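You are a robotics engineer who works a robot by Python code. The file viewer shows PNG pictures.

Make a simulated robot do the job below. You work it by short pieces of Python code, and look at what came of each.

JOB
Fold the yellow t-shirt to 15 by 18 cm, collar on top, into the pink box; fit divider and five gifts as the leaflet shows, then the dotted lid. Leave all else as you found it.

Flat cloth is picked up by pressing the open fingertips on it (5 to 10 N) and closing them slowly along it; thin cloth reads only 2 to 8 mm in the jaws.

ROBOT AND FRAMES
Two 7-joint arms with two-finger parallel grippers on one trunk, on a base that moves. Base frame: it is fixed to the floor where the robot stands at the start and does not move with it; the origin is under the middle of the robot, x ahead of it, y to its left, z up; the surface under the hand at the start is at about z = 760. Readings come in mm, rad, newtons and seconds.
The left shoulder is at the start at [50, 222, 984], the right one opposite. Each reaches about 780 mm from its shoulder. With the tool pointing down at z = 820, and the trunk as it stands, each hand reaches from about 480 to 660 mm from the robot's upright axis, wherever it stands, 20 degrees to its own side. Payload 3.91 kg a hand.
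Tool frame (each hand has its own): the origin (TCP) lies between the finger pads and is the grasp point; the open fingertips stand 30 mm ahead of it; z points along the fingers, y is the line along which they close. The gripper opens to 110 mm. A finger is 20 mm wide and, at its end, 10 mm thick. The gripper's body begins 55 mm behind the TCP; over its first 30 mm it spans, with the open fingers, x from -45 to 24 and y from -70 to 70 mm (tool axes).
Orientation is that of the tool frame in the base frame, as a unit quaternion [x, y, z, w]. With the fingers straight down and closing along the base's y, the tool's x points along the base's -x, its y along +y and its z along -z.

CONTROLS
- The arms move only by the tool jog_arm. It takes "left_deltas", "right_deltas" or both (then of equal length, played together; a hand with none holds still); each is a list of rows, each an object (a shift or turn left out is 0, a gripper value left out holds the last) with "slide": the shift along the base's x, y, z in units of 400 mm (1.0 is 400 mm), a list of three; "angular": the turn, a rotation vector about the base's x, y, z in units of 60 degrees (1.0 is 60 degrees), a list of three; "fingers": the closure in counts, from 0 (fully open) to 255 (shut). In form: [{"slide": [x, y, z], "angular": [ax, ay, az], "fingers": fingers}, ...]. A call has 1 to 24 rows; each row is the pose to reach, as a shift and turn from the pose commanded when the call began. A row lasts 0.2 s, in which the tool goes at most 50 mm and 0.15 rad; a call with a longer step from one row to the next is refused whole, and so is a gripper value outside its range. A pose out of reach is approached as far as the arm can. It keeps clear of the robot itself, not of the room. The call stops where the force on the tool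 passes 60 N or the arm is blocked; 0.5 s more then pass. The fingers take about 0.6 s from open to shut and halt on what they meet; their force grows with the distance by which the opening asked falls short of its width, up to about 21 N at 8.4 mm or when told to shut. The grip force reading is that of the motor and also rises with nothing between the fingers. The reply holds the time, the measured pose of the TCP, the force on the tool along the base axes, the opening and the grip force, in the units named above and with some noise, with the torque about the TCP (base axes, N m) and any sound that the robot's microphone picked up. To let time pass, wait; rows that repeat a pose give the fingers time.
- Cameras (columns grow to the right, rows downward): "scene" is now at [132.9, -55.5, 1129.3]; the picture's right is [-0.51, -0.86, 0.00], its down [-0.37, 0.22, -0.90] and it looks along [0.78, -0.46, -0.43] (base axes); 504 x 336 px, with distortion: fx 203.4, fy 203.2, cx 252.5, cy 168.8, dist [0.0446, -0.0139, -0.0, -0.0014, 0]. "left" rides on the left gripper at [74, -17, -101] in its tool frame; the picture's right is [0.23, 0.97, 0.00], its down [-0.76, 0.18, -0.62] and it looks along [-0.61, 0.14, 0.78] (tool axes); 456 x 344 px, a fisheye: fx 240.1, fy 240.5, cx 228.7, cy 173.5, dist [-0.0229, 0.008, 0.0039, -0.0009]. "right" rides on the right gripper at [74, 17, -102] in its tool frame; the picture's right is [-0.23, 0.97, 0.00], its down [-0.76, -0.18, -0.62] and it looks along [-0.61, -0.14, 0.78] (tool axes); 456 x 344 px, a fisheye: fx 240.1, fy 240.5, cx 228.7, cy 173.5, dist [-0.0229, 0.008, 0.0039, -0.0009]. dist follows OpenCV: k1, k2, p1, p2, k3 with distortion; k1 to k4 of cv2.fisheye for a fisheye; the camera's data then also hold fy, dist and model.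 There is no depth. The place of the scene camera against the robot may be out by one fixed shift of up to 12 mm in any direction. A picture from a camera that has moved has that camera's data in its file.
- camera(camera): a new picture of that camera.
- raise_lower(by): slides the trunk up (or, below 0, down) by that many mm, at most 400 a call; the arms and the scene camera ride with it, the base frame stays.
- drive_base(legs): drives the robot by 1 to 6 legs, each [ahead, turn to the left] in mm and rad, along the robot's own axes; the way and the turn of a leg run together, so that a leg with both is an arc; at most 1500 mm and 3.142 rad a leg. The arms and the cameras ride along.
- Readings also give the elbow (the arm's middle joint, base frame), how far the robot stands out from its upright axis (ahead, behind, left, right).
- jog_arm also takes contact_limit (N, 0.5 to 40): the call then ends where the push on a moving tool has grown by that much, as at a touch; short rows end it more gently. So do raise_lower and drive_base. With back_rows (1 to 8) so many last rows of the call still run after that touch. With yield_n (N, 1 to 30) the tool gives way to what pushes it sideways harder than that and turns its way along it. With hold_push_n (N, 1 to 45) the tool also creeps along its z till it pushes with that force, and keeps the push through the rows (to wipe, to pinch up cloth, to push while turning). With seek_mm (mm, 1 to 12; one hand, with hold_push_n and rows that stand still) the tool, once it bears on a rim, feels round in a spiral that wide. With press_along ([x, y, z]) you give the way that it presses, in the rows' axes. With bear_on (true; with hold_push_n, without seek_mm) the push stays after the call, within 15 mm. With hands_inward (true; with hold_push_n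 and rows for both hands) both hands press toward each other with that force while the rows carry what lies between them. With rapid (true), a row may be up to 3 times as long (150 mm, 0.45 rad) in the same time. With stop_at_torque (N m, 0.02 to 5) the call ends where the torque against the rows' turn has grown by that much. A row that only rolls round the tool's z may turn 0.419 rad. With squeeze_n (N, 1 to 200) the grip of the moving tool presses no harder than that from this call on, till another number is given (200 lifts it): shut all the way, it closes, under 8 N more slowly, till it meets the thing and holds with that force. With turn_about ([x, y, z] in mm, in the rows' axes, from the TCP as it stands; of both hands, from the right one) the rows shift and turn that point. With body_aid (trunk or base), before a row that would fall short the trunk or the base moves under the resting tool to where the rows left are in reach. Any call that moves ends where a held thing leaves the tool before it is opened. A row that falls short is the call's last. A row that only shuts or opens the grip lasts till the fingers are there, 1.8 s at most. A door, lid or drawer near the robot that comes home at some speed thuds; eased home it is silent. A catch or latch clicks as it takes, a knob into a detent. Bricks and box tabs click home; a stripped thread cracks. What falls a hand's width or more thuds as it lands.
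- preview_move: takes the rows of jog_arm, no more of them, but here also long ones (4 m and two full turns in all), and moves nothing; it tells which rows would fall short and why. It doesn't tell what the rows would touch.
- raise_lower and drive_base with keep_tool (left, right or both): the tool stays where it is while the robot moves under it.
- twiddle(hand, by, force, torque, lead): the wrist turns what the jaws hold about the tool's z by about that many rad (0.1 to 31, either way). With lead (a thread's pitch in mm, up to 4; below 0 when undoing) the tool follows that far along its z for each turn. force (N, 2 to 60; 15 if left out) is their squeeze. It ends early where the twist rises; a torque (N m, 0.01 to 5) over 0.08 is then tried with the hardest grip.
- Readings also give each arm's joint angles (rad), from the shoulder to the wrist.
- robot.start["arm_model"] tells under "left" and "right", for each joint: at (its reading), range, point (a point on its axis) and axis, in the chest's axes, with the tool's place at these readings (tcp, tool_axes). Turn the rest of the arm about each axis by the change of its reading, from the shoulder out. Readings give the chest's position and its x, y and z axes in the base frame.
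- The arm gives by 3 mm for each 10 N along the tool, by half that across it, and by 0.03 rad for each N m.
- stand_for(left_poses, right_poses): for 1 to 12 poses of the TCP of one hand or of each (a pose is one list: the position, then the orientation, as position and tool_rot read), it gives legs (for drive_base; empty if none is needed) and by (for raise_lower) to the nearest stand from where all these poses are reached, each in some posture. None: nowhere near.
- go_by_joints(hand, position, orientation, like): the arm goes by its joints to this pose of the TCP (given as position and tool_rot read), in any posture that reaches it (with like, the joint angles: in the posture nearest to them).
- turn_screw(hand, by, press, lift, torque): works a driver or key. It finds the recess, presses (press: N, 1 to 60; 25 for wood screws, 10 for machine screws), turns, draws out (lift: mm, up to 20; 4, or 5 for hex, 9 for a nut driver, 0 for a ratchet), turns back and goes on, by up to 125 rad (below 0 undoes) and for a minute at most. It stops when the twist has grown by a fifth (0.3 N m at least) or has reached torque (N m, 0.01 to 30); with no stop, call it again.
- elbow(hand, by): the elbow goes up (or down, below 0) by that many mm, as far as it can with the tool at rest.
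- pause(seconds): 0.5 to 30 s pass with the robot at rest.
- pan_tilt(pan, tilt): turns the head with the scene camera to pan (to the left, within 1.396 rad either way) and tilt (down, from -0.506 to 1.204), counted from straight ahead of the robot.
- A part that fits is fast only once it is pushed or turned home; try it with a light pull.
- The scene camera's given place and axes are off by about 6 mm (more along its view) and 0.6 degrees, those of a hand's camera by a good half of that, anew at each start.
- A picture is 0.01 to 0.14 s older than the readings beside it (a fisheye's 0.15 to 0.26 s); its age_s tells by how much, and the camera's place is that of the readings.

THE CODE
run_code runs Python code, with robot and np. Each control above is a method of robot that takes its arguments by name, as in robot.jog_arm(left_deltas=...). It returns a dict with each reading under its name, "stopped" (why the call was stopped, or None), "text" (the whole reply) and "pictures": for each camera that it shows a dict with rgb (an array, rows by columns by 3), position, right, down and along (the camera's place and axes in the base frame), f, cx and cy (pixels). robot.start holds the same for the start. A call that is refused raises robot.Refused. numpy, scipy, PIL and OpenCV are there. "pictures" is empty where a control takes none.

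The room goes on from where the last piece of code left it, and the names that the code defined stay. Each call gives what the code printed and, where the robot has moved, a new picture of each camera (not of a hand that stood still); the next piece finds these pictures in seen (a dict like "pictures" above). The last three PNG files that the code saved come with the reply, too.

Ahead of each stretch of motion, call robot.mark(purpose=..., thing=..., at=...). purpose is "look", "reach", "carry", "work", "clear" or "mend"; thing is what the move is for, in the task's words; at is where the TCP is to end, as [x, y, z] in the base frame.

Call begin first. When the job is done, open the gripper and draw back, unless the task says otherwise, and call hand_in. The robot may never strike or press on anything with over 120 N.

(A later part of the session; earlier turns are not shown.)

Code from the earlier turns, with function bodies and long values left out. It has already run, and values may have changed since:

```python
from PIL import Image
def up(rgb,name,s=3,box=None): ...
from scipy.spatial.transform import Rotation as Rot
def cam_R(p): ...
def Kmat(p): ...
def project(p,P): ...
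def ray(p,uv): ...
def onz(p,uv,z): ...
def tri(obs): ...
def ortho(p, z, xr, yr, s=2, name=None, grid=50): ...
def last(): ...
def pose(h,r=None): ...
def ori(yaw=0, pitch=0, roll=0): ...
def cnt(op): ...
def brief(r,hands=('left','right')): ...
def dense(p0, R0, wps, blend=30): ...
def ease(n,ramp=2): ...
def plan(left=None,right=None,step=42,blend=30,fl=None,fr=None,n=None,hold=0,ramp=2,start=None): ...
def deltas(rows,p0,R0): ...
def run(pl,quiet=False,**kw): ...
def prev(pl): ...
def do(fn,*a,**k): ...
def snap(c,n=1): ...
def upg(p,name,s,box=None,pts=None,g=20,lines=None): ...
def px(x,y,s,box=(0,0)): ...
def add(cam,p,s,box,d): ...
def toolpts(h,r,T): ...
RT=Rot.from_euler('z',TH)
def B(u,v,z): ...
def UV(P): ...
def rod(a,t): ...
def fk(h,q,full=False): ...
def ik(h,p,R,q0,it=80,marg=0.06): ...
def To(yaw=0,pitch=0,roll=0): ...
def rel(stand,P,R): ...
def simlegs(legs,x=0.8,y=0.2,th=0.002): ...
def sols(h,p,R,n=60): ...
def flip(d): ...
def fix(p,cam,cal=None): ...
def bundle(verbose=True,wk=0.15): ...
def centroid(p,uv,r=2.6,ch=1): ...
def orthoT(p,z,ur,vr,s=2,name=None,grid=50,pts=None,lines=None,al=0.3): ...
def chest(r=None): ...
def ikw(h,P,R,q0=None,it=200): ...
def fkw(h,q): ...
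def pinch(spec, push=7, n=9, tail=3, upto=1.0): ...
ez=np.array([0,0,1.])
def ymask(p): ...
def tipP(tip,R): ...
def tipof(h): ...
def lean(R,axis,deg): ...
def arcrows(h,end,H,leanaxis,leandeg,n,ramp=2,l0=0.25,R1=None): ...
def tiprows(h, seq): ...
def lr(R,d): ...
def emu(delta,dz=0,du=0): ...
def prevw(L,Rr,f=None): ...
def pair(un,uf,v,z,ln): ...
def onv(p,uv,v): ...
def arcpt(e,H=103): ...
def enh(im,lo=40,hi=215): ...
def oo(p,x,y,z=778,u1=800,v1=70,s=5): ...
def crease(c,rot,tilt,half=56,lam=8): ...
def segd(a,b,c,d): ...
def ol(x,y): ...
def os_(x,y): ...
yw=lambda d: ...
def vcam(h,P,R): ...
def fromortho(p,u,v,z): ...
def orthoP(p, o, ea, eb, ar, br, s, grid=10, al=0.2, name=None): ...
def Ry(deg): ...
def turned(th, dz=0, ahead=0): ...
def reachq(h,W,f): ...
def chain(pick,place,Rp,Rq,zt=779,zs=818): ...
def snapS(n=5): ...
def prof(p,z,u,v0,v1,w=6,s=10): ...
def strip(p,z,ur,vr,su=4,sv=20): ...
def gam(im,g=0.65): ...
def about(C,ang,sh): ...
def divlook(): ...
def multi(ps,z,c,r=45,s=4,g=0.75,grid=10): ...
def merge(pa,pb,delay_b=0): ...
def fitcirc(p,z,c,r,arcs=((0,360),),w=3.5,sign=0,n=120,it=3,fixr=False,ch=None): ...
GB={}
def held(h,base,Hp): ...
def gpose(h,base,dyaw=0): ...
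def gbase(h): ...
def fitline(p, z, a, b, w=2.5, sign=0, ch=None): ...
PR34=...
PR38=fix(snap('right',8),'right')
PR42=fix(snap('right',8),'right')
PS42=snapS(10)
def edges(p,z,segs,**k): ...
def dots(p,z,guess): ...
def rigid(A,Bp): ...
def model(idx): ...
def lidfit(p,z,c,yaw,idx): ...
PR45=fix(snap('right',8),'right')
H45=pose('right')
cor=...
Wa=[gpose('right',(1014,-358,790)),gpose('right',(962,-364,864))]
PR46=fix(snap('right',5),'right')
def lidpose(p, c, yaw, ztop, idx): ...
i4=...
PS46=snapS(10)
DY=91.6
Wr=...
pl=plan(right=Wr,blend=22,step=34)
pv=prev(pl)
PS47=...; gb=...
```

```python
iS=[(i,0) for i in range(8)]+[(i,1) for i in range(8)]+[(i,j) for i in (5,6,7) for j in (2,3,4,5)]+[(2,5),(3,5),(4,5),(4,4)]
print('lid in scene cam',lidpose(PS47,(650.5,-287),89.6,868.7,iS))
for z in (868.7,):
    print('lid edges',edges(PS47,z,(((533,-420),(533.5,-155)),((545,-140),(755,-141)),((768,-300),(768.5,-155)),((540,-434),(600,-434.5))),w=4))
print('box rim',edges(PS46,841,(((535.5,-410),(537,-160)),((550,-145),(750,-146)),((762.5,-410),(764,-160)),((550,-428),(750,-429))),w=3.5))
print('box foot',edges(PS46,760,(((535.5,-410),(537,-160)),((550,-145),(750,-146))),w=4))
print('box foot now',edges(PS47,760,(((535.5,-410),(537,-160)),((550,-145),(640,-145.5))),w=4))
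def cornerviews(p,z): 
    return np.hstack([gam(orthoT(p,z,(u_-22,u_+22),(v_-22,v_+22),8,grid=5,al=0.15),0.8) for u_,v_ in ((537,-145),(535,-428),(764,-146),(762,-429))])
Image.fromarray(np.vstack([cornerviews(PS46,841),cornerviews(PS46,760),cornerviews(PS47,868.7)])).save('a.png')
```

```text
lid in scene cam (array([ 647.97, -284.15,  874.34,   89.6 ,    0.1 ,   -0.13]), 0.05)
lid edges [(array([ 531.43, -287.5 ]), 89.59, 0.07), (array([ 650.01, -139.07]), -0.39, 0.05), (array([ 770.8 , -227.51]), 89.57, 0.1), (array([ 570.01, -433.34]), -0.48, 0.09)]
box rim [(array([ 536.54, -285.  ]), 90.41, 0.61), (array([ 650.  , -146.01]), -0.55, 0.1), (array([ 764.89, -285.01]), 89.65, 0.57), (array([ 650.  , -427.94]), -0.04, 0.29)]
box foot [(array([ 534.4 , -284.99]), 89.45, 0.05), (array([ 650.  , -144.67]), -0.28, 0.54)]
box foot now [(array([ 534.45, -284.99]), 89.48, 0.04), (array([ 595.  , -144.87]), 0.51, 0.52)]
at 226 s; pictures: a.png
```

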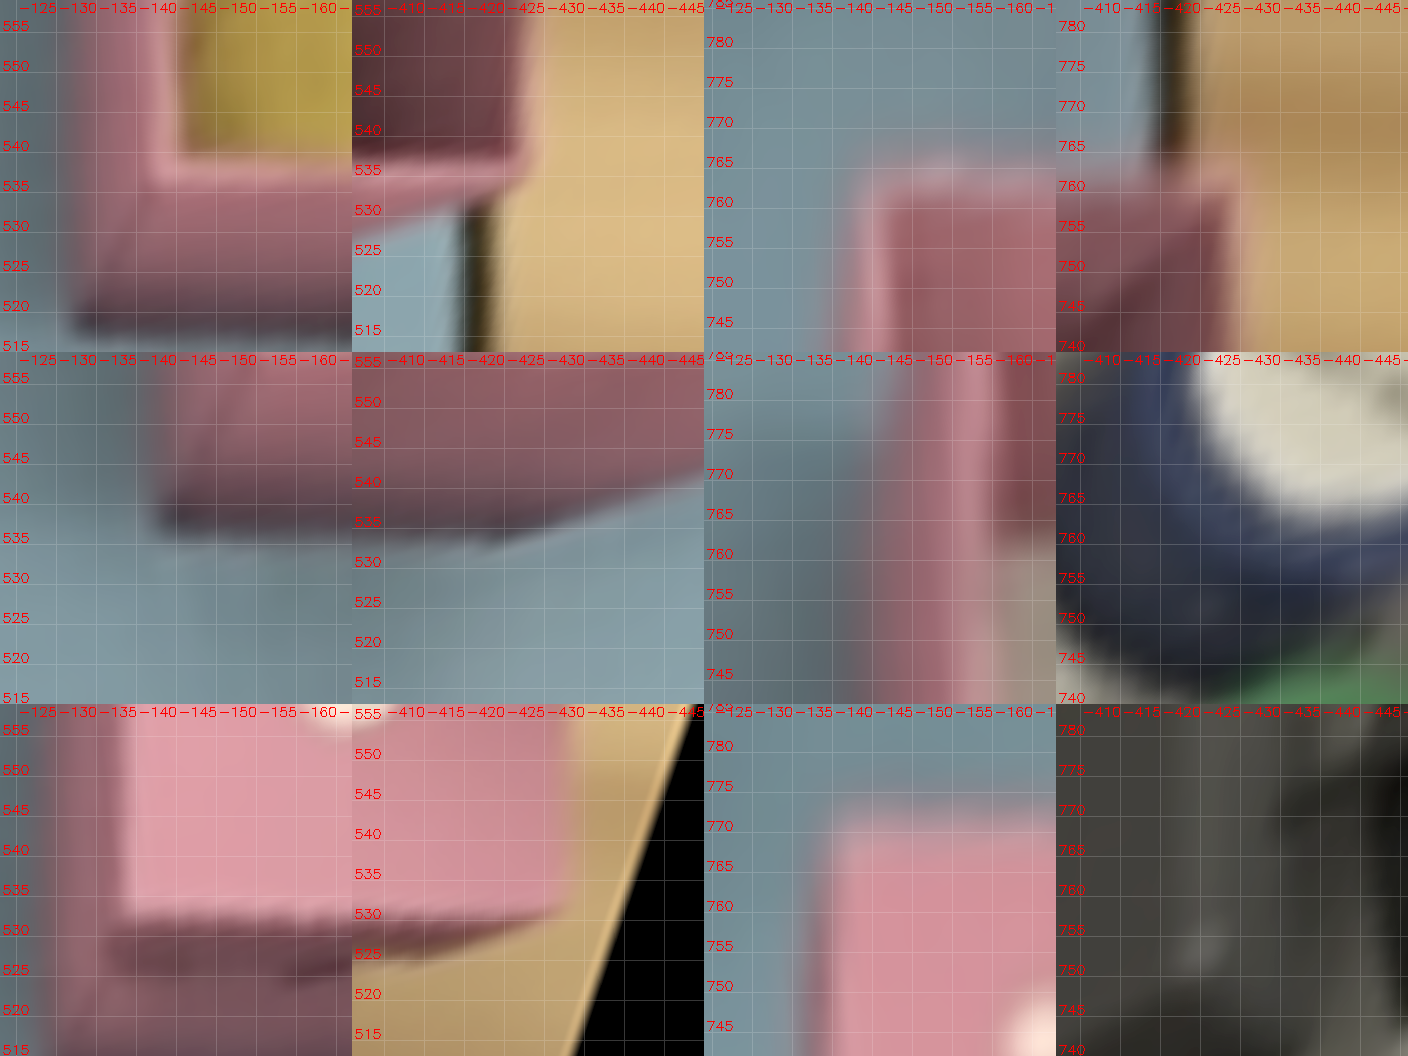

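```python
rows=tiprows('right',[(-1.6,0.5,-d,None) for d in (2,6,10,14)])
r=run({'right':rows},contact_limit=5); gb=gbase('right'); print(gb)
PR48=fix(snap('right',6),'right'); PS48=snapS(10)
print(lidpose(PR48,(650.2,-286.3),89.6,gb[2]+18.8,i4)); print(lidpose(PS48,(649.6,-286),89.6,gb[2]+18.8,iS))
upg(PS48,'a.png',5.5,box=(280,130,504,330))
```

```text
t 227.6 stopped: None
right [566.4, -434.2, 888.2] z [0.109, 0.462, -0.88] y [-0.973, 0.229, -0.0] F [0.9, 1.2, -2.5] op 11.4 g 20.9 q [1.066, 1.403, -1.443, 2.183, 1.628, -0.929, -0.754] el [327.0, -695.0, 1132.0]
  | right joints allow a turn about the tool's z of: [3.665, -2.094]
base [257.4, -173.1, -0.073] chest [253.4, -175.6, 1163.5]
[ 648.4  -286.37  835.8 ]
(array([ 650.26, -286.36,  854.61,   89.69,    0.04,   -0.03]), 0.08)
(array([ 646.24, -282.91,  860.06,   89.54,    0.11,   -0.12]), 0.07)
at 228 s; pictures: scene, right, a.png
```

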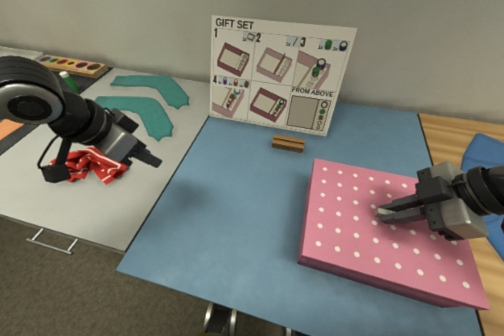

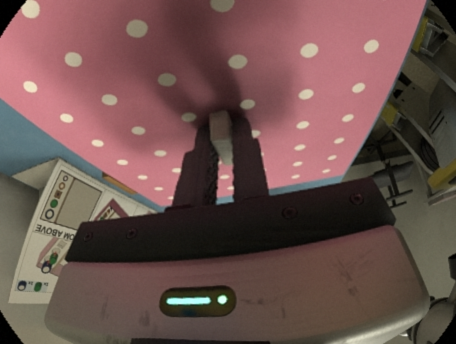

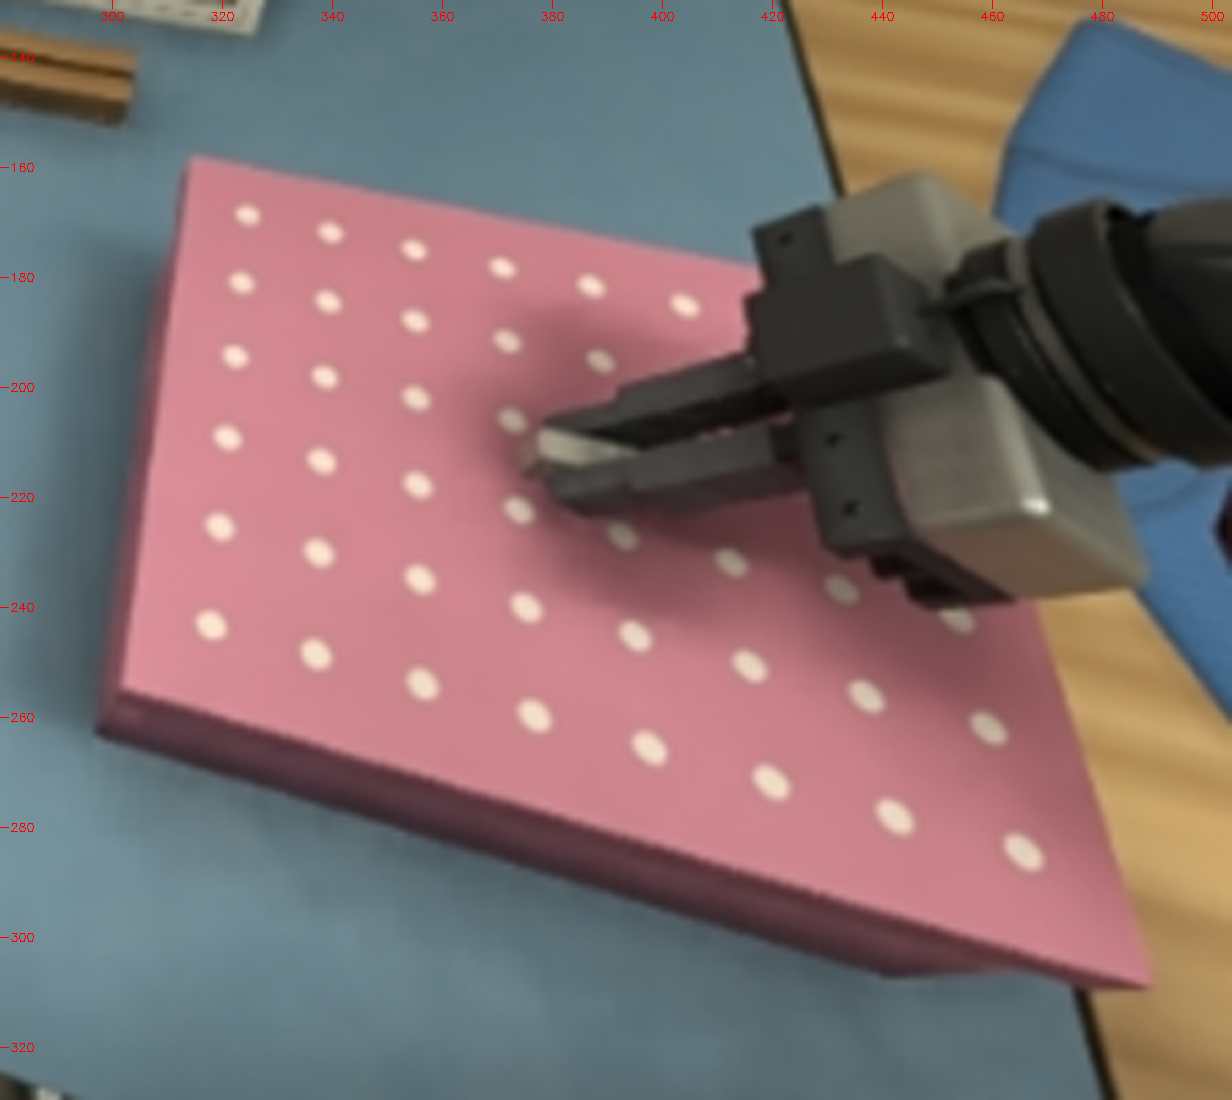

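```python
rows=tiprows('right',[(0,0,-d,None) for d in (4,8,10.5,12.5,14.5,16.5,18.5)])
robot.mark(purpose='work',thing='dotted lid',at=np.round(rows[3][0],1).tolist())
r=run({'right':rows},contact_limit=12); gb=gbase('right'); print(gb)
PR49=fix(snap('right',6),'right'); PS49=snapS(10)
print(lidpose(PR49,(650.2,-286.3),89.6,gb[2]+18.8,i4)); print(lidpose(PS49,(649.6,-286),89.6,gb[2]+18.8,iS))
```

```text
t 229.4 stopped: stopped in row 6 (right hand): the force on the tool changed by as much as was asked; the commanded pose now lies on the row's line, as far along as the tool got
right [566.7, -434.9, 878.4] z [0.109, 0.462, -0.88] y [-0.973, 0.229, -0.0] F [0.8, 0.8, 1.7] op 11.4 g 21.0 q [1.045, 1.393, -1.45, 2.166, 1.613, -0.909, -0.763] el [329.0, -694.0, 1129.0]
  | right joints allow a turn about the tool's z of: [3.665, -2.269]
  | stopped in row 6 (right hand): the force on the tool changed by as much as was asked; the commanded pose now lies on the row's line, as far along as the tool got
base [257.4, -173.1, -0.073] chest [253.3, -175.5, 1163.4]
[ 648.85 -286.99  826.  ]
(array([ 650.6 , -287.02,  844.65,   89.58,   -0.15,    0.31]), 0.1)
(array([ 646.9 , -284.17,  849.89,   89.45,   -0.15,    0.17]), 0.05)
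at 229 s; pictures: scene, right
```

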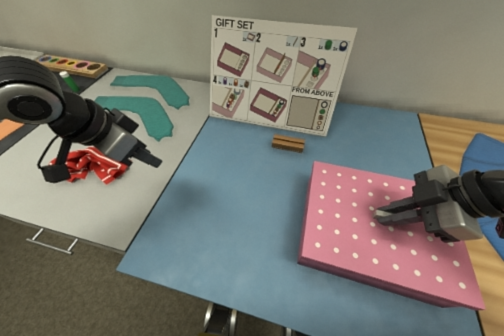

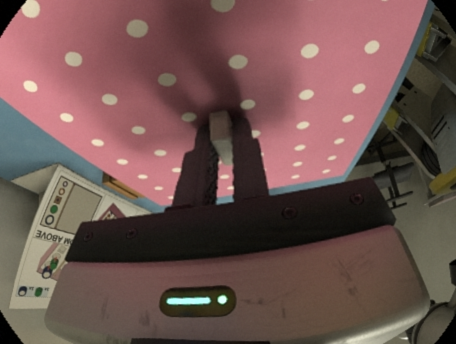

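```python
Pn,Rn=pose('right')
r=run({'right':[(Pn,Rn,None)]*5},hold_push_n=20,press_along=[0,0,-1]); gb=gbase('right'); print(gb, r.get('right_mean force'))
PR50=fix(snap('right',6),'right'); PS50=snapS(10)
print(lidpose(PR50,(650.5,-287),89.6,844.3,i4)); print(lidpose(PS50,(649.6,-286.5),89.6,844.3,iS))
for nm,c_,rr in (('purple',(557,-385.5),7.9),('orange',(593,-386.5),10),('blue',(722,-383),15.6)):
    print(nm,fitcirc(PS46,841,c_,rr,sign=-1,w=4,ch=(0,1,0) if nm!='orange' else (0,0.3,1)))
print('rim in PS46',[fitline(PS46,841,(a,-425.5),(b,-425.7),w=3,sign=-1) for a,b in ((545,580),(580,615),(700,745))])
print('rim in PR34',fitline(PR34,841,(560,-425.3),(610,-425.6),w=2.5,sign=-1),'rim in PR38',fitline(PR38,841,(541,-425.3),(565,-425.6),w=2.5,sign=-1),'rim in PR42',fitline(PR42,841,(700,-426.3),(745,-426.6),w=2.5,sign=-1), 'blue',fitcirc(PR42,832.5,(729,-389),15.5))
```

```text
t 230.6 stopped: None
right [566.7, -435.1, 877.6] z [0.109, 0.465, -0.879] y [-0.973, 0.229, 0.0] F [-1.9, -2.8, 17.8] op 11.4 g 21.0 q [1.04, 1.391, -1.45, 2.161, 1.614, -0.906, -0.77] el [330.0, -694.0, 1129.0]
  | right joints allow a turn about the tool's z of: [3.665, -2.094]
base [257.4, -173.1, -0.073] chest [252.4, -175.2, 1163.5]
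[ 648.88 -287.04  825.23] [-1.56, -1.41, 15.61]
(array([ 650.62, -287.08,  844.07,   89.58,   -0.12,    0.29]), 0.1)
(array([ 647.01, -284.47,  848.99,   89.47,   -0.13,    0.17]), 0.05)
purple (array([ 557.91, -385.5 ]), 7.97, 0.15)
orange (array([ 593.66, -386.04]), 9.95, 0.15)
blue (array([ 723.1 , -383.88]), 15.76, 0.21)
rim in PS46 [(array([ 562.49, -427.34]), -1.09, 0.28), (array([ 597.49, -427.5 ]), -0.82, 0.15), (array([ 722.49, -427.71]), -0.26, 0.09)]
rim in PR34 (array([ 584.99, -426.57]), -0.09, 0.05) rim in PR38 (array([ 552.99, -425.94]), -0.71, 0.01) rim in PR42 (array([ 722.5 , -426.57]), -0.94, 0.05) blue (array([ 729.12, -389.5 ]), 15.46, 0.01)
at 231 s; pictures: scene
```

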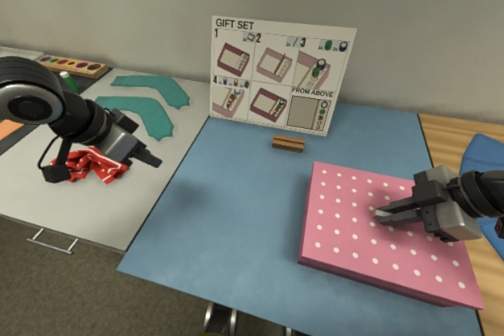

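```python
rows=tiprows('right',[(0,0,d,None) for d in (3,5.5,7,7,7,7)])
r=run({'right':rows}); gb=gbase('right'); print(gb, r.get('right_mean force'))
PR51=fix(snap('right',6),'right'); PS51=snapS(12)
print(lidpose(PR51,(650.5,-287),89.6,gb[2]+18.8,i4)); print(lidpose(PS51,(649.6,-286.5),89.6,gb[2]+18.8,iS))
for p in (PS46,PS50,PS51): print('foot',edges(p,760,(((534,-410),(536,-160)),),w=4), edges(p,760,(((540,-432),(560,-420)),),w=6))
Image.fromarray(np.vstack([upg(p,None,6,box=(285,235,495,325)) for p in (PS50,PS51)])).save('a.png')
```

```text
t 231.9 stopped: None
right [566.4, -434.9, 878.2] z [0.108, 0.464, -0.879] y [-0.974, 0.229, 0.001] F [0.1, -0.7, 3.0] op 11.4 g 21.5 q [1.04, 1.393, -1.447, 2.166, 1.613, -0.908, -0.764] el [329.0, -694.0, 1129.0]
  | right joints allow a turn about the tool's z of: [3.665, -2.269]
base [257.4, -173.1, -0.073] chest [253.2, -175.4, 1163.5]
[ 648.48 -286.99  825.81] [-0.05, -1.09, 3.22]
(array([ 650.04, -287.04,  844.61,   89.64,   -0.17,    0.31]), 0.1)
(array([ 646.56, -284.24,  849.76,   89.5 ,   -0.16,    0.15]), 0.04)
foot [(array([ 534.39, -285.  ]), 89.46, 0.05)] [(array([ 549.85, -425.75]), 3.35, 1.51)]
foot [(array([ 534.53, -285.  ]), 89.46, 0.06)] [(array([ 549.07, -424.45]), 29.41, 3.16)]
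foot [(array([ 534.49, -285.  ]), 89.43, 0.07)] [(array([ 548.22, -423.04]), 33.72, 1.42)]
at 232 s; pictures: scene, a.png
```

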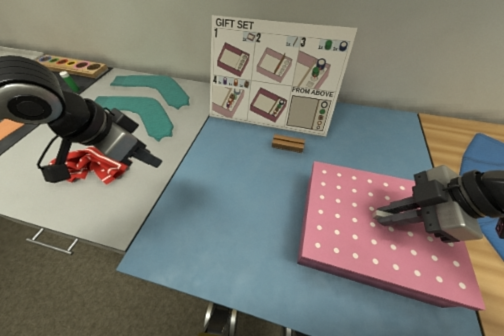

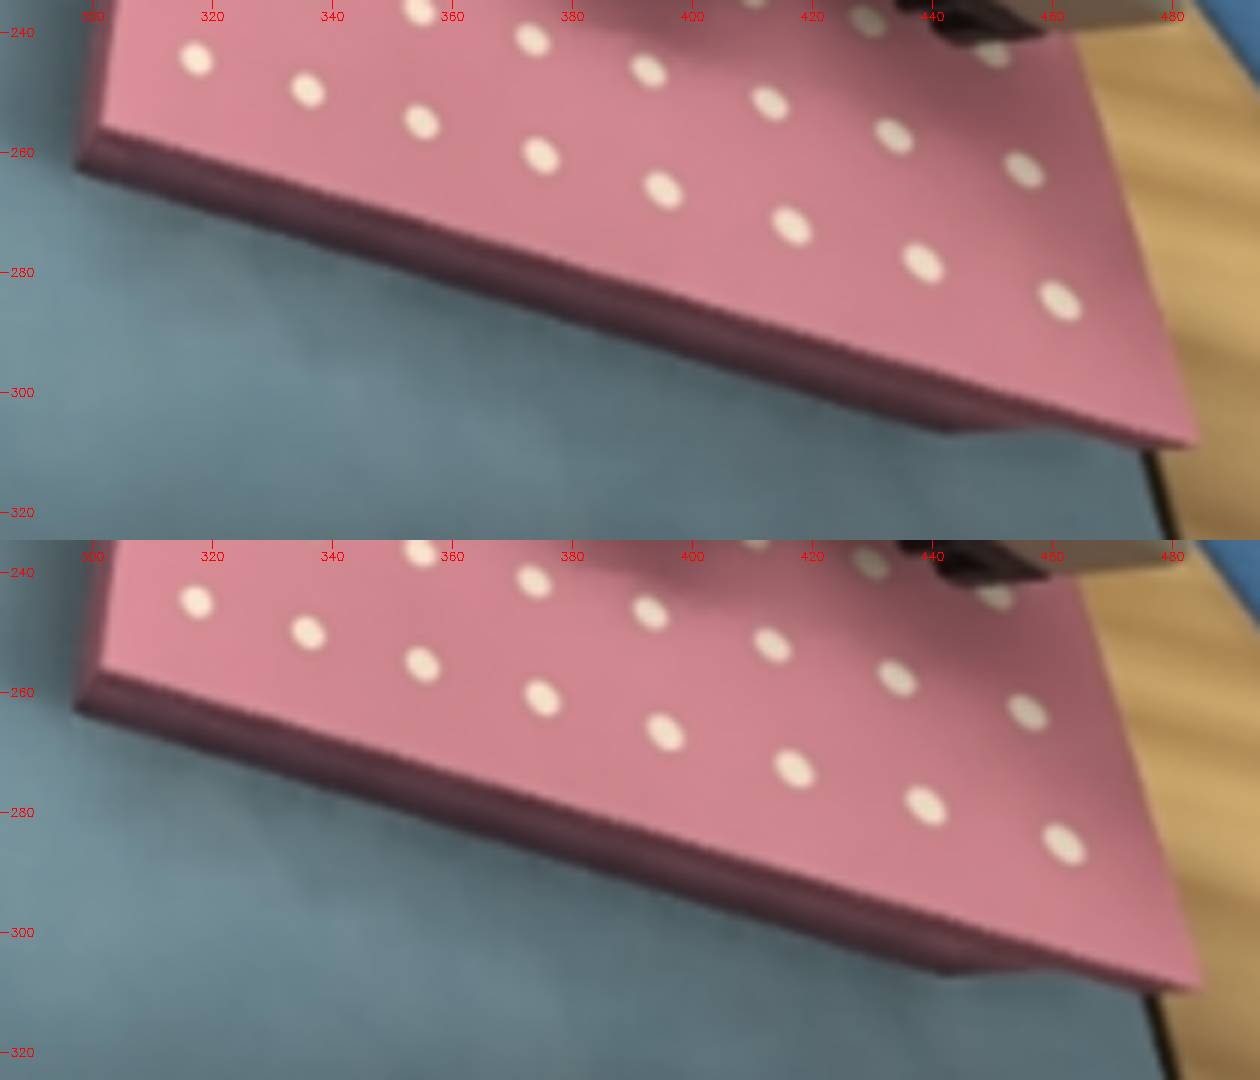

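```python
rows=tiprows('right',[(0,0,d,None) for d in (2.5,5,5,5,5)])
r=run({'right':rows}); gb=gbase('right'); print(gb, r.get('right_mean force'))
PR52=fix(snap('right',6),'right'); PS52=snapS(12)
print(lidpose(PR52,(650.2,-287),89.6,gb[2]+18.8,i4)); print(lidpose(PS52,(649.6,-286.5),89.6,gb[2]+18.8,iS))
for p in (PS51,PS52): print('foot',edges(p,760,(((534,-410),(536,-160)),),w=4))
Image.fromarray(np.vstack([upg(p,None,6,box=(285,235,495,325)) for p in (PS51,PS52)])).save('a.png')
```

```text
t 233.1 stopped: None
right [565.9, -435.0, 881.9] z [0.109, 0.462, -0.88] y [-0.973, 0.23, 0.0] F [0.6, 0.6, -0.5] op 11.4 g 20.4 q [1.045, 1.4, -1.442, 2.175, 1.618, -0.915, -0.761] el [328.0, -694.0, 1130.0]
  | right joints allow a turn about the tool's z of: [3.665, -2.269]
base [257.4, -173.1, -0.073] chest [253.4, -175.6, 1163.5]
[ 648.09 -287.24  829.5 ] [0.84, 0.57, -0.5]
(array([ 649.84, -287.16,  848.44,   89.62,   -0.1 ,    0.21]), 0.1)
(array([ 646.04, -284.21,  853.45,   89.51,   -0.06,    0.08]), 0.04)
foot [(array([ 534.49, -285.  ]), 89.43, 0.07)]
foot [(array([ 534.47, -285.  ]), 89.46, 0.08)]
at 233 s; pictures: scene, right, a.png
```

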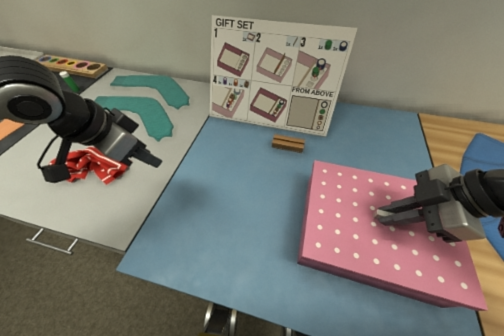

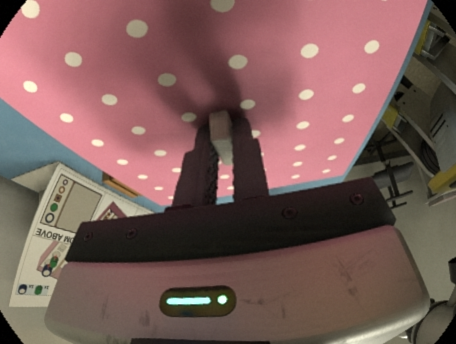

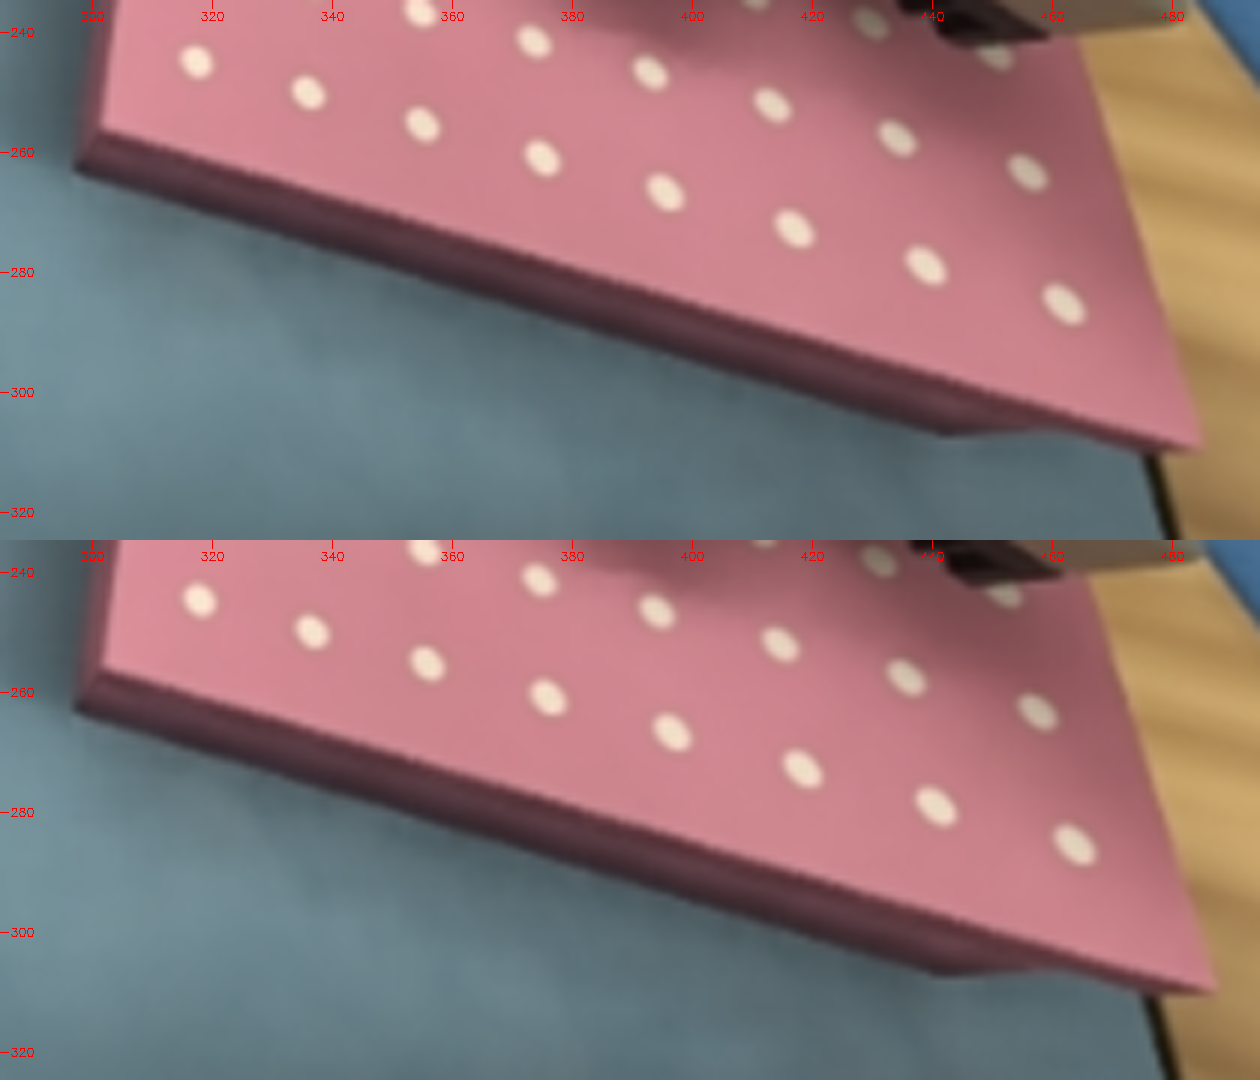

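```python
print('lid edges',edges(PS52,848.2,(((532,-420),(533,-155)),((545,-140),(755,-141)),((768,-300),(768.5,-155)),((540,-434),(600,-434.5))),w=4))
rows=tiprows('right',[(0,0.2,5,None),(-0.1,0.4,9,None),(-0.1,0.4,4,None),(-0.1,0.4,-1,None),(-0.1,0.4,-4,None)])
robot.mark(purpose='work',thing='dotted lid',at=np.round(rows[-1][0],1).tolist())
r=run({'right':rows}); print(gbase('right'))
Pn,Rn=pose('right')
r=run({'right':[(Pn,Rn,None)]*6},hold_push_n=32,press_along=[0,0,-1]); gb=gbase('right'); print(gb, r.get('right_mean force'))
PR53=fix(snap('right',6),'right'); PS53=snapS(10)
print(lidpose(PR53,(650.2,-287),89.6,844,i4)); print(lidpose(PS53,(649.6,-286.5),89.6,844,iS))
```

```text
lid edges [(array([ 529.54, -287.49]), 89.65, 0.06), (array([ 650.01, -138.97]), -0.51, 0.09), (array([ 767.96, -227.5 ]), 89.79, 0.1), (array([ 570.01, -433.47]), -0.3, 0.1)]
t 234.6 stopped: None
right [566.5, -434.2, 878.6] z [0.109, 0.462, -0.88] y [-0.973, 0.23, 0.0] F [1.0, -1.4, 1.9] op 11.4 g 21.1 q [1.035, 1.391, -1.44, 2.169, 1.609, -0.911, -0.759] el [329.0, -694.0, 1129.0]
  | right joints allow a turn about the tool's z of: [3.665, -2.269]
base [257.4, -173.1, -0.073] chest [253.4, -175.6, 1163.5]
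[ 648.5  -286.33  826.2 ]
t 235.9 stopped: None
right [566.5, -434.5, 877.3] z [0.11, 0.466, -0.878] y [-0.974, 0.228, -0.001] F [-3.3, -4.4, 31.1] op 11.4 g 20.2 q [1.026, 1.389, -1.438, 2.159, 1.614, -0.904, -0.773] el [330.0, -694.0, 1128.0]
  | right joints allow a turn about the tool's z of: [3.665, -2.094]
base [257.4, -173.1, -0.073] chest [251.7, -174.7, 1163.6]
[ 648.62 -286.4   824.95] [-2.23, -3.83, 24.4]
(array([ 650.41, -286.33,  843.81,   89.64,   -0.12,    0.28]), 0.09)
(array([ 646.6 , -283.63,  848.87,   89.51,   -0.13,    0.17]), 0.05)
at 236 s; pictures: scene, right
```

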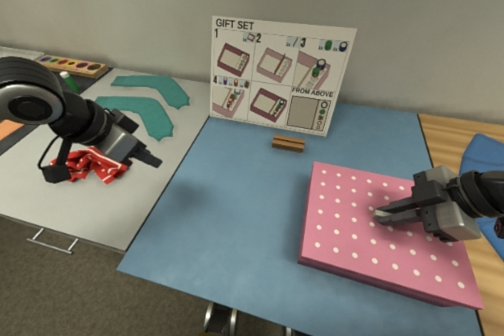

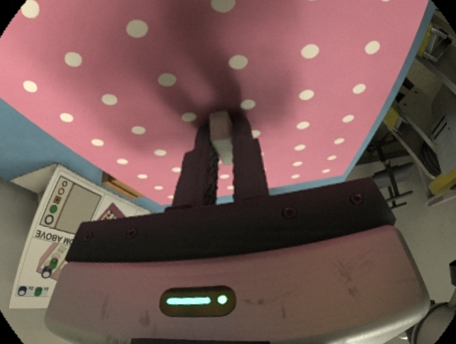

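```python
rows=tiprows('right',[(0,0,d,None) for d in (6,12,15.5,17.5,17.5,17.5)])
r=run({'right':rows}); gb=gbase('right'); print(gb, r.get('right_mean force'))
PR54=fix(snap('right',6),'right'); PS54=snapS(12)
print(lidpose(PR54,(650.2,-286.5),89.6,gb[2]+18.8,i4)); print(lidpose(PS54,(649.6,-286.5),89.6,gb[2]+18.8,iS))
print('foot',edges(PS54,760,(((534,-410),(536,-160)),),w=4))
```

```text
t 237.2 stopped: None
right [566.5, -434.2, 883.4] z [0.109, 0.462, -0.88] y [-0.973, 0.23, 0.0] F [0.6, -0.5, -1.1] op 11.4 g 20.6 q [1.035, 1.398, -1.424, 2.176, 1.616, -0.922, -0.756] el [328.0, -694.0, 1130.0]
  | right joints allow a turn about the tool's z of: [3.665, -2.269]
base [257.4, -173.1, -0.073] chest [253.4, -175.6, 1163.4]
[ 648.5  -286.33  831.  ] [0.54, -0.93, -0.87]
(array([ 650.18, -286.3 ,  849.98,   89.54,   -0.3 ,    0.22]), 0.09)
(array([ 646.47, -283.5 ,  854.49,   89.41,   -0.31,    0.15]), 0.05)
foot [(array([ 534.5, -285. ]), 89.43, 0.07)]
at 237 s; pictures: scene, right
```

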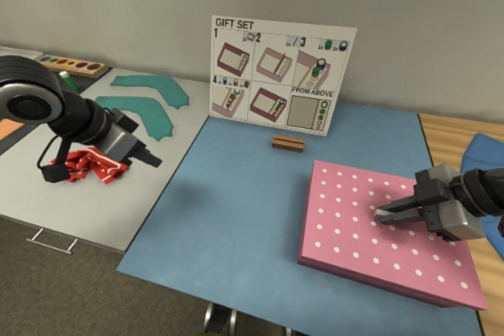

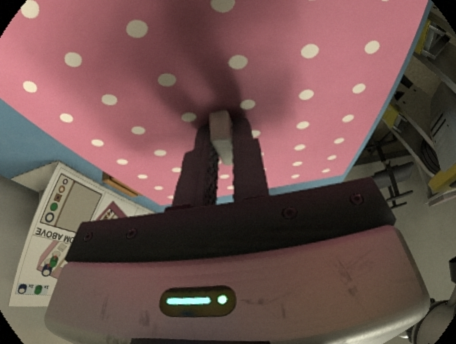

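```python
rows=tiprows('right',[(0,0,-d,None) for d in (4,8,11,11,6)])
robot.mark(purpose='work',thing='dotted lid',at=np.round(rows[-1][0],1).tolist())
r=run({'right':rows}); print(gbase('right'))
Pn,Rn=pose('right'); t_=UV(tipof('right')); axn=Rn.apply([0,0,1]); RE=To(70,18)
Wr=[(Pn-axn*30+6*ez,Rn),(tipP(B(635,-400,935),To(82,24)),To(82,24)),(tipP(B(610,-500,950),RE),RE)]
pl=plan(right=Wr,blend=20,step=40,fr=[(0.3,cnt(70))]); pv=prev(pl)
if 'every row' in pv['text']:
    robot.mark(purpose='clear',thing='dotted lid',at=np.round(Wr[-1][0],1).tolist())
    r=run({'right':[(Pn,Rn,cnt(30))]+pl['right']}); print(UV(tipof('right')))
    PS55=snapS(12); PR55=fix(snap('right',6),'right'); PL55=fix(snap('left',6),'left')
    iA=[(i,j) for i in range(8) for j in range(6) if (i,j) not in ((3,2),(3,3),(4,2),(4,3),(2,3))]
    print(lidpose(PS55,(649.6,-286),89.5,844.3,iA)); print('foot',edges(PS55,760,(((534,-410),(536,-160)),),w=4))
    upg(PS55,'a.png',2.6,g=0); upg(PR55,'b.png',2.4,g=0)
    Image.fromarray(np.hstack([upg(PS42,None,1.6,g=0),upg(PS55,None,1.6,g=0)])).save('c.png')
```

```text
t 238.4 stopped: None
right [566.6, -434.4, 878.1] z [0.108, 0.466, -0.878] y [-0.973, 0.23, 0.002] F [-0.2, -1.4, 3.8] op 11.4 g 21.3 q [1.023, 1.391, -1.428, 2.166, 1.614, -0.909, -0.766] el [329.0, -694.0, 1128.0]
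  | right joints allow a turn about the tool's z of: [3.665, -2.269]
base [257.4, -173.1, -0.073] chest [253.2, -175.5, 1163.3]
[ 648.54 -286.3   825.74]
9 rows; every row is in reach
t 241.5 stopped: None
right [478.0, -630.5, 977.9] z [0.169, 0.255, -0.952] y [-0.841, 0.54, -0.005] F [-1.5, -0.4, -1.0] op 69.4 g 0.0 q [1.162, 2.033, -1.328, 2.124, 1.929, -1.201, -1.049] el [163.0, -667.0, 1214.0]
  | right joints allow a turn about the tool's z of: [4.712, -1.92]
base [257.4, -173.1, -0.073] chest [253.4, -175.5, 1164.2]
[ 609.5  -499.83  949.34]
(array([ 646.56, -283.68,  849.94,   89.55,   -0.12,    0.17]), 0.04)
foot [(array([ 534.57, -285.  ]), 89.44, 0.05)]
at 242 s; pictures: scene, right, a.png, b.png, c.png
```

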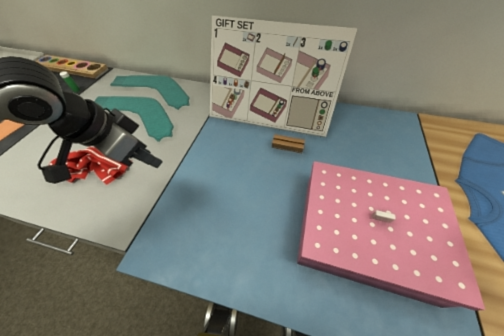

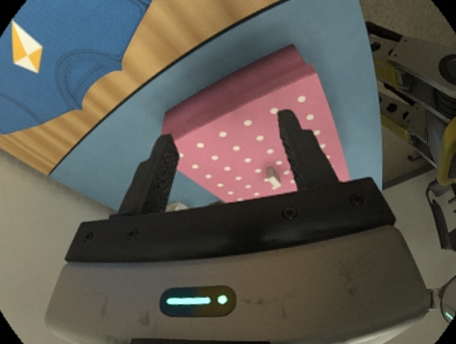

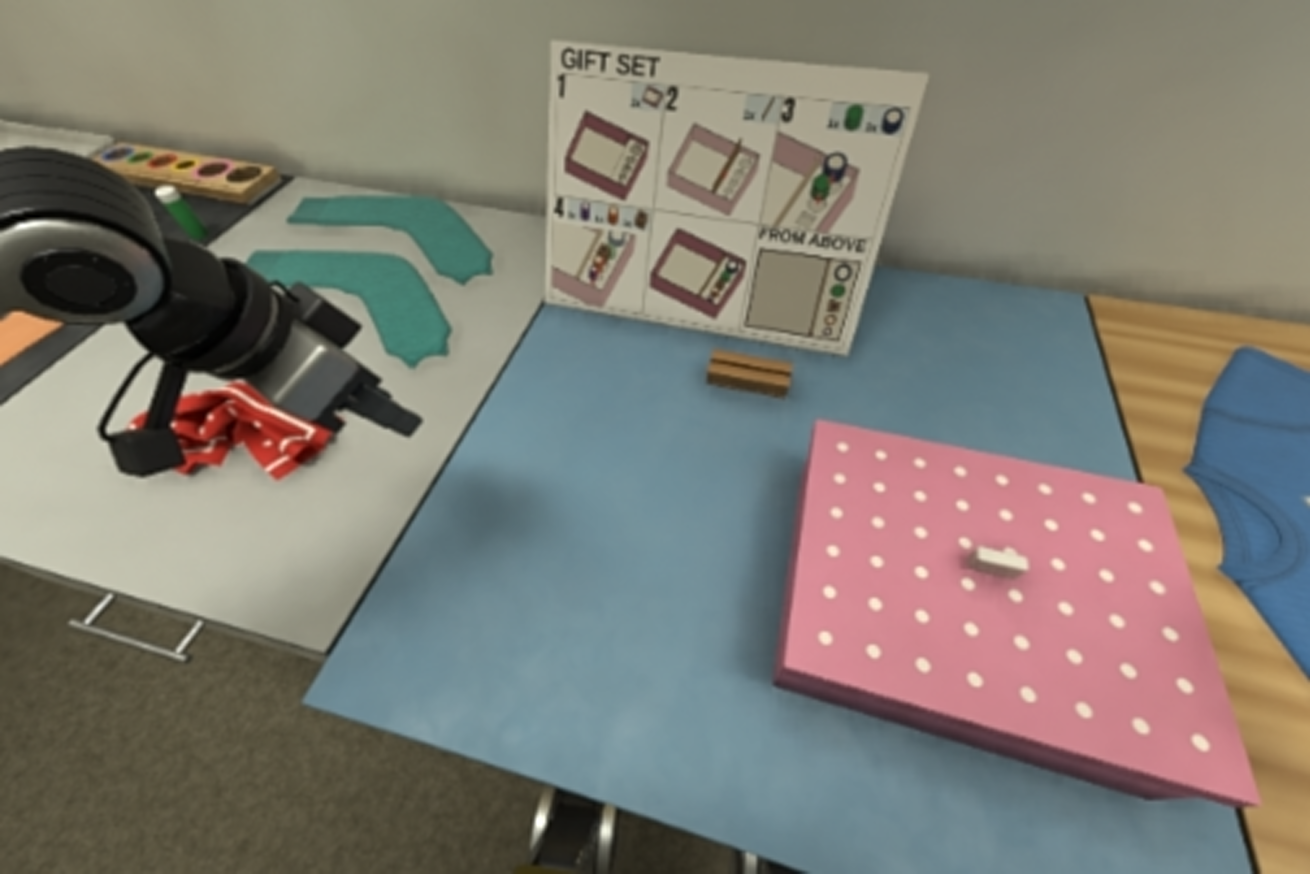

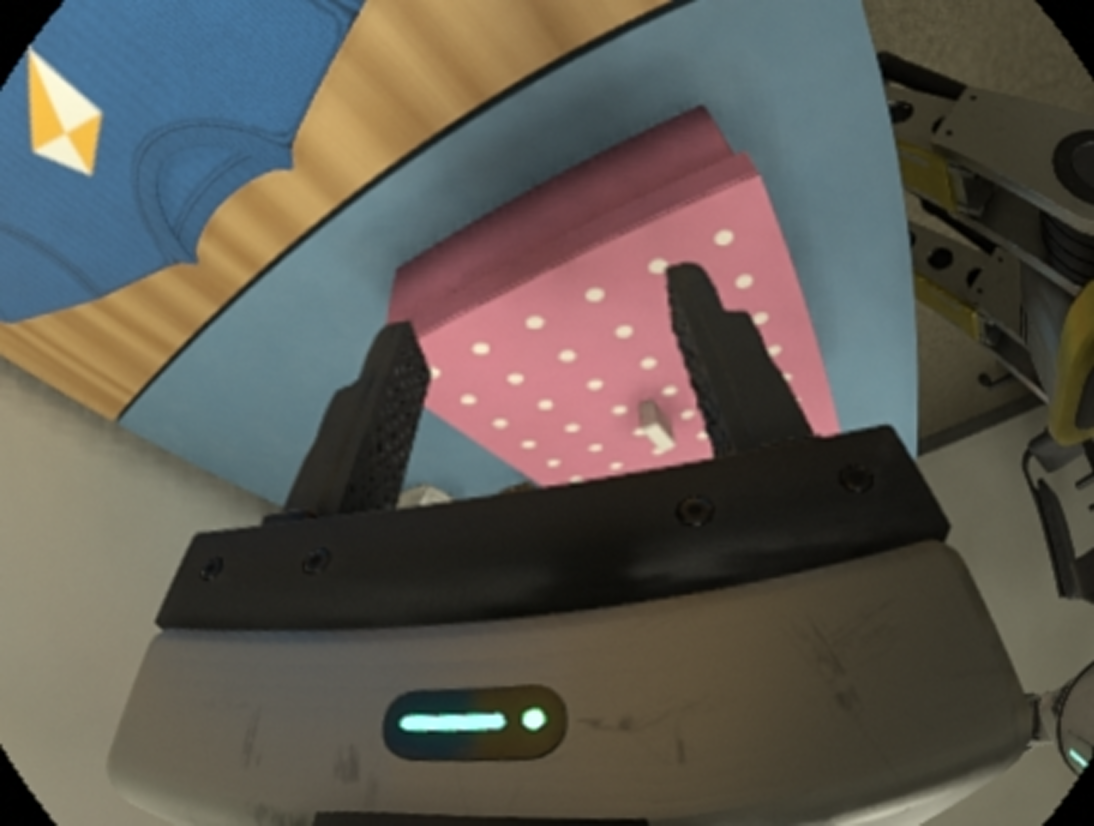

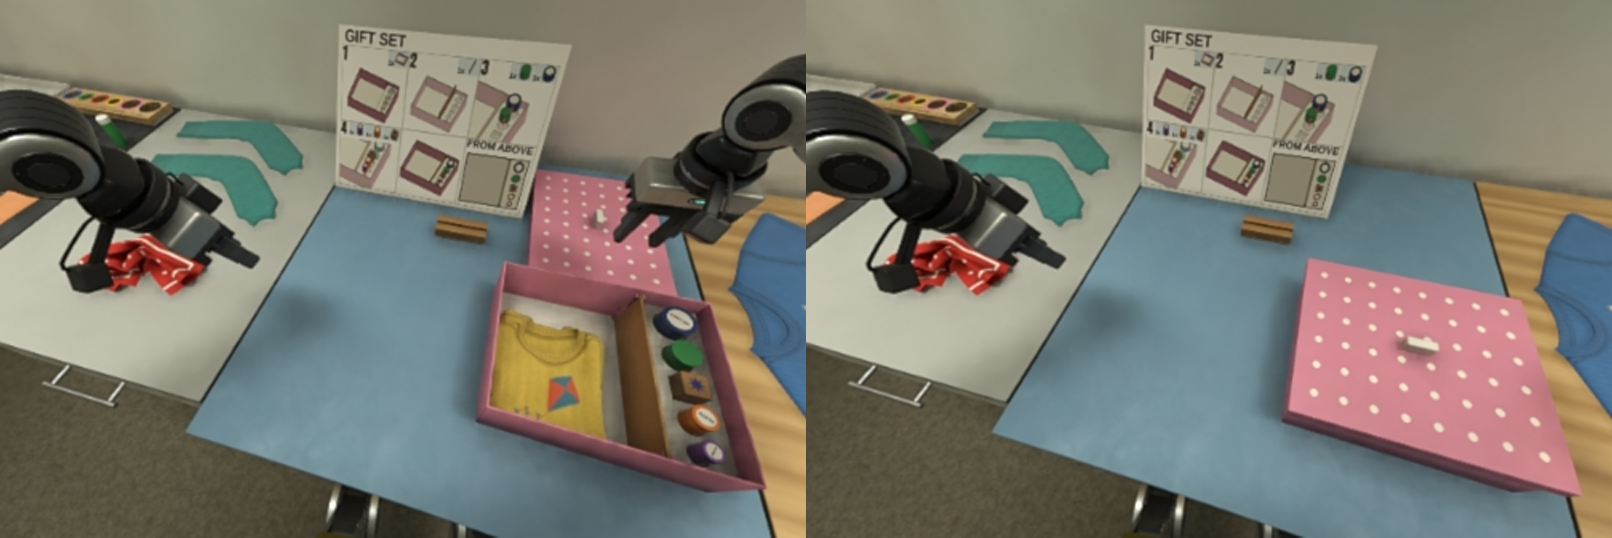

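Request:
hand_in()

```text
Handed in.
```

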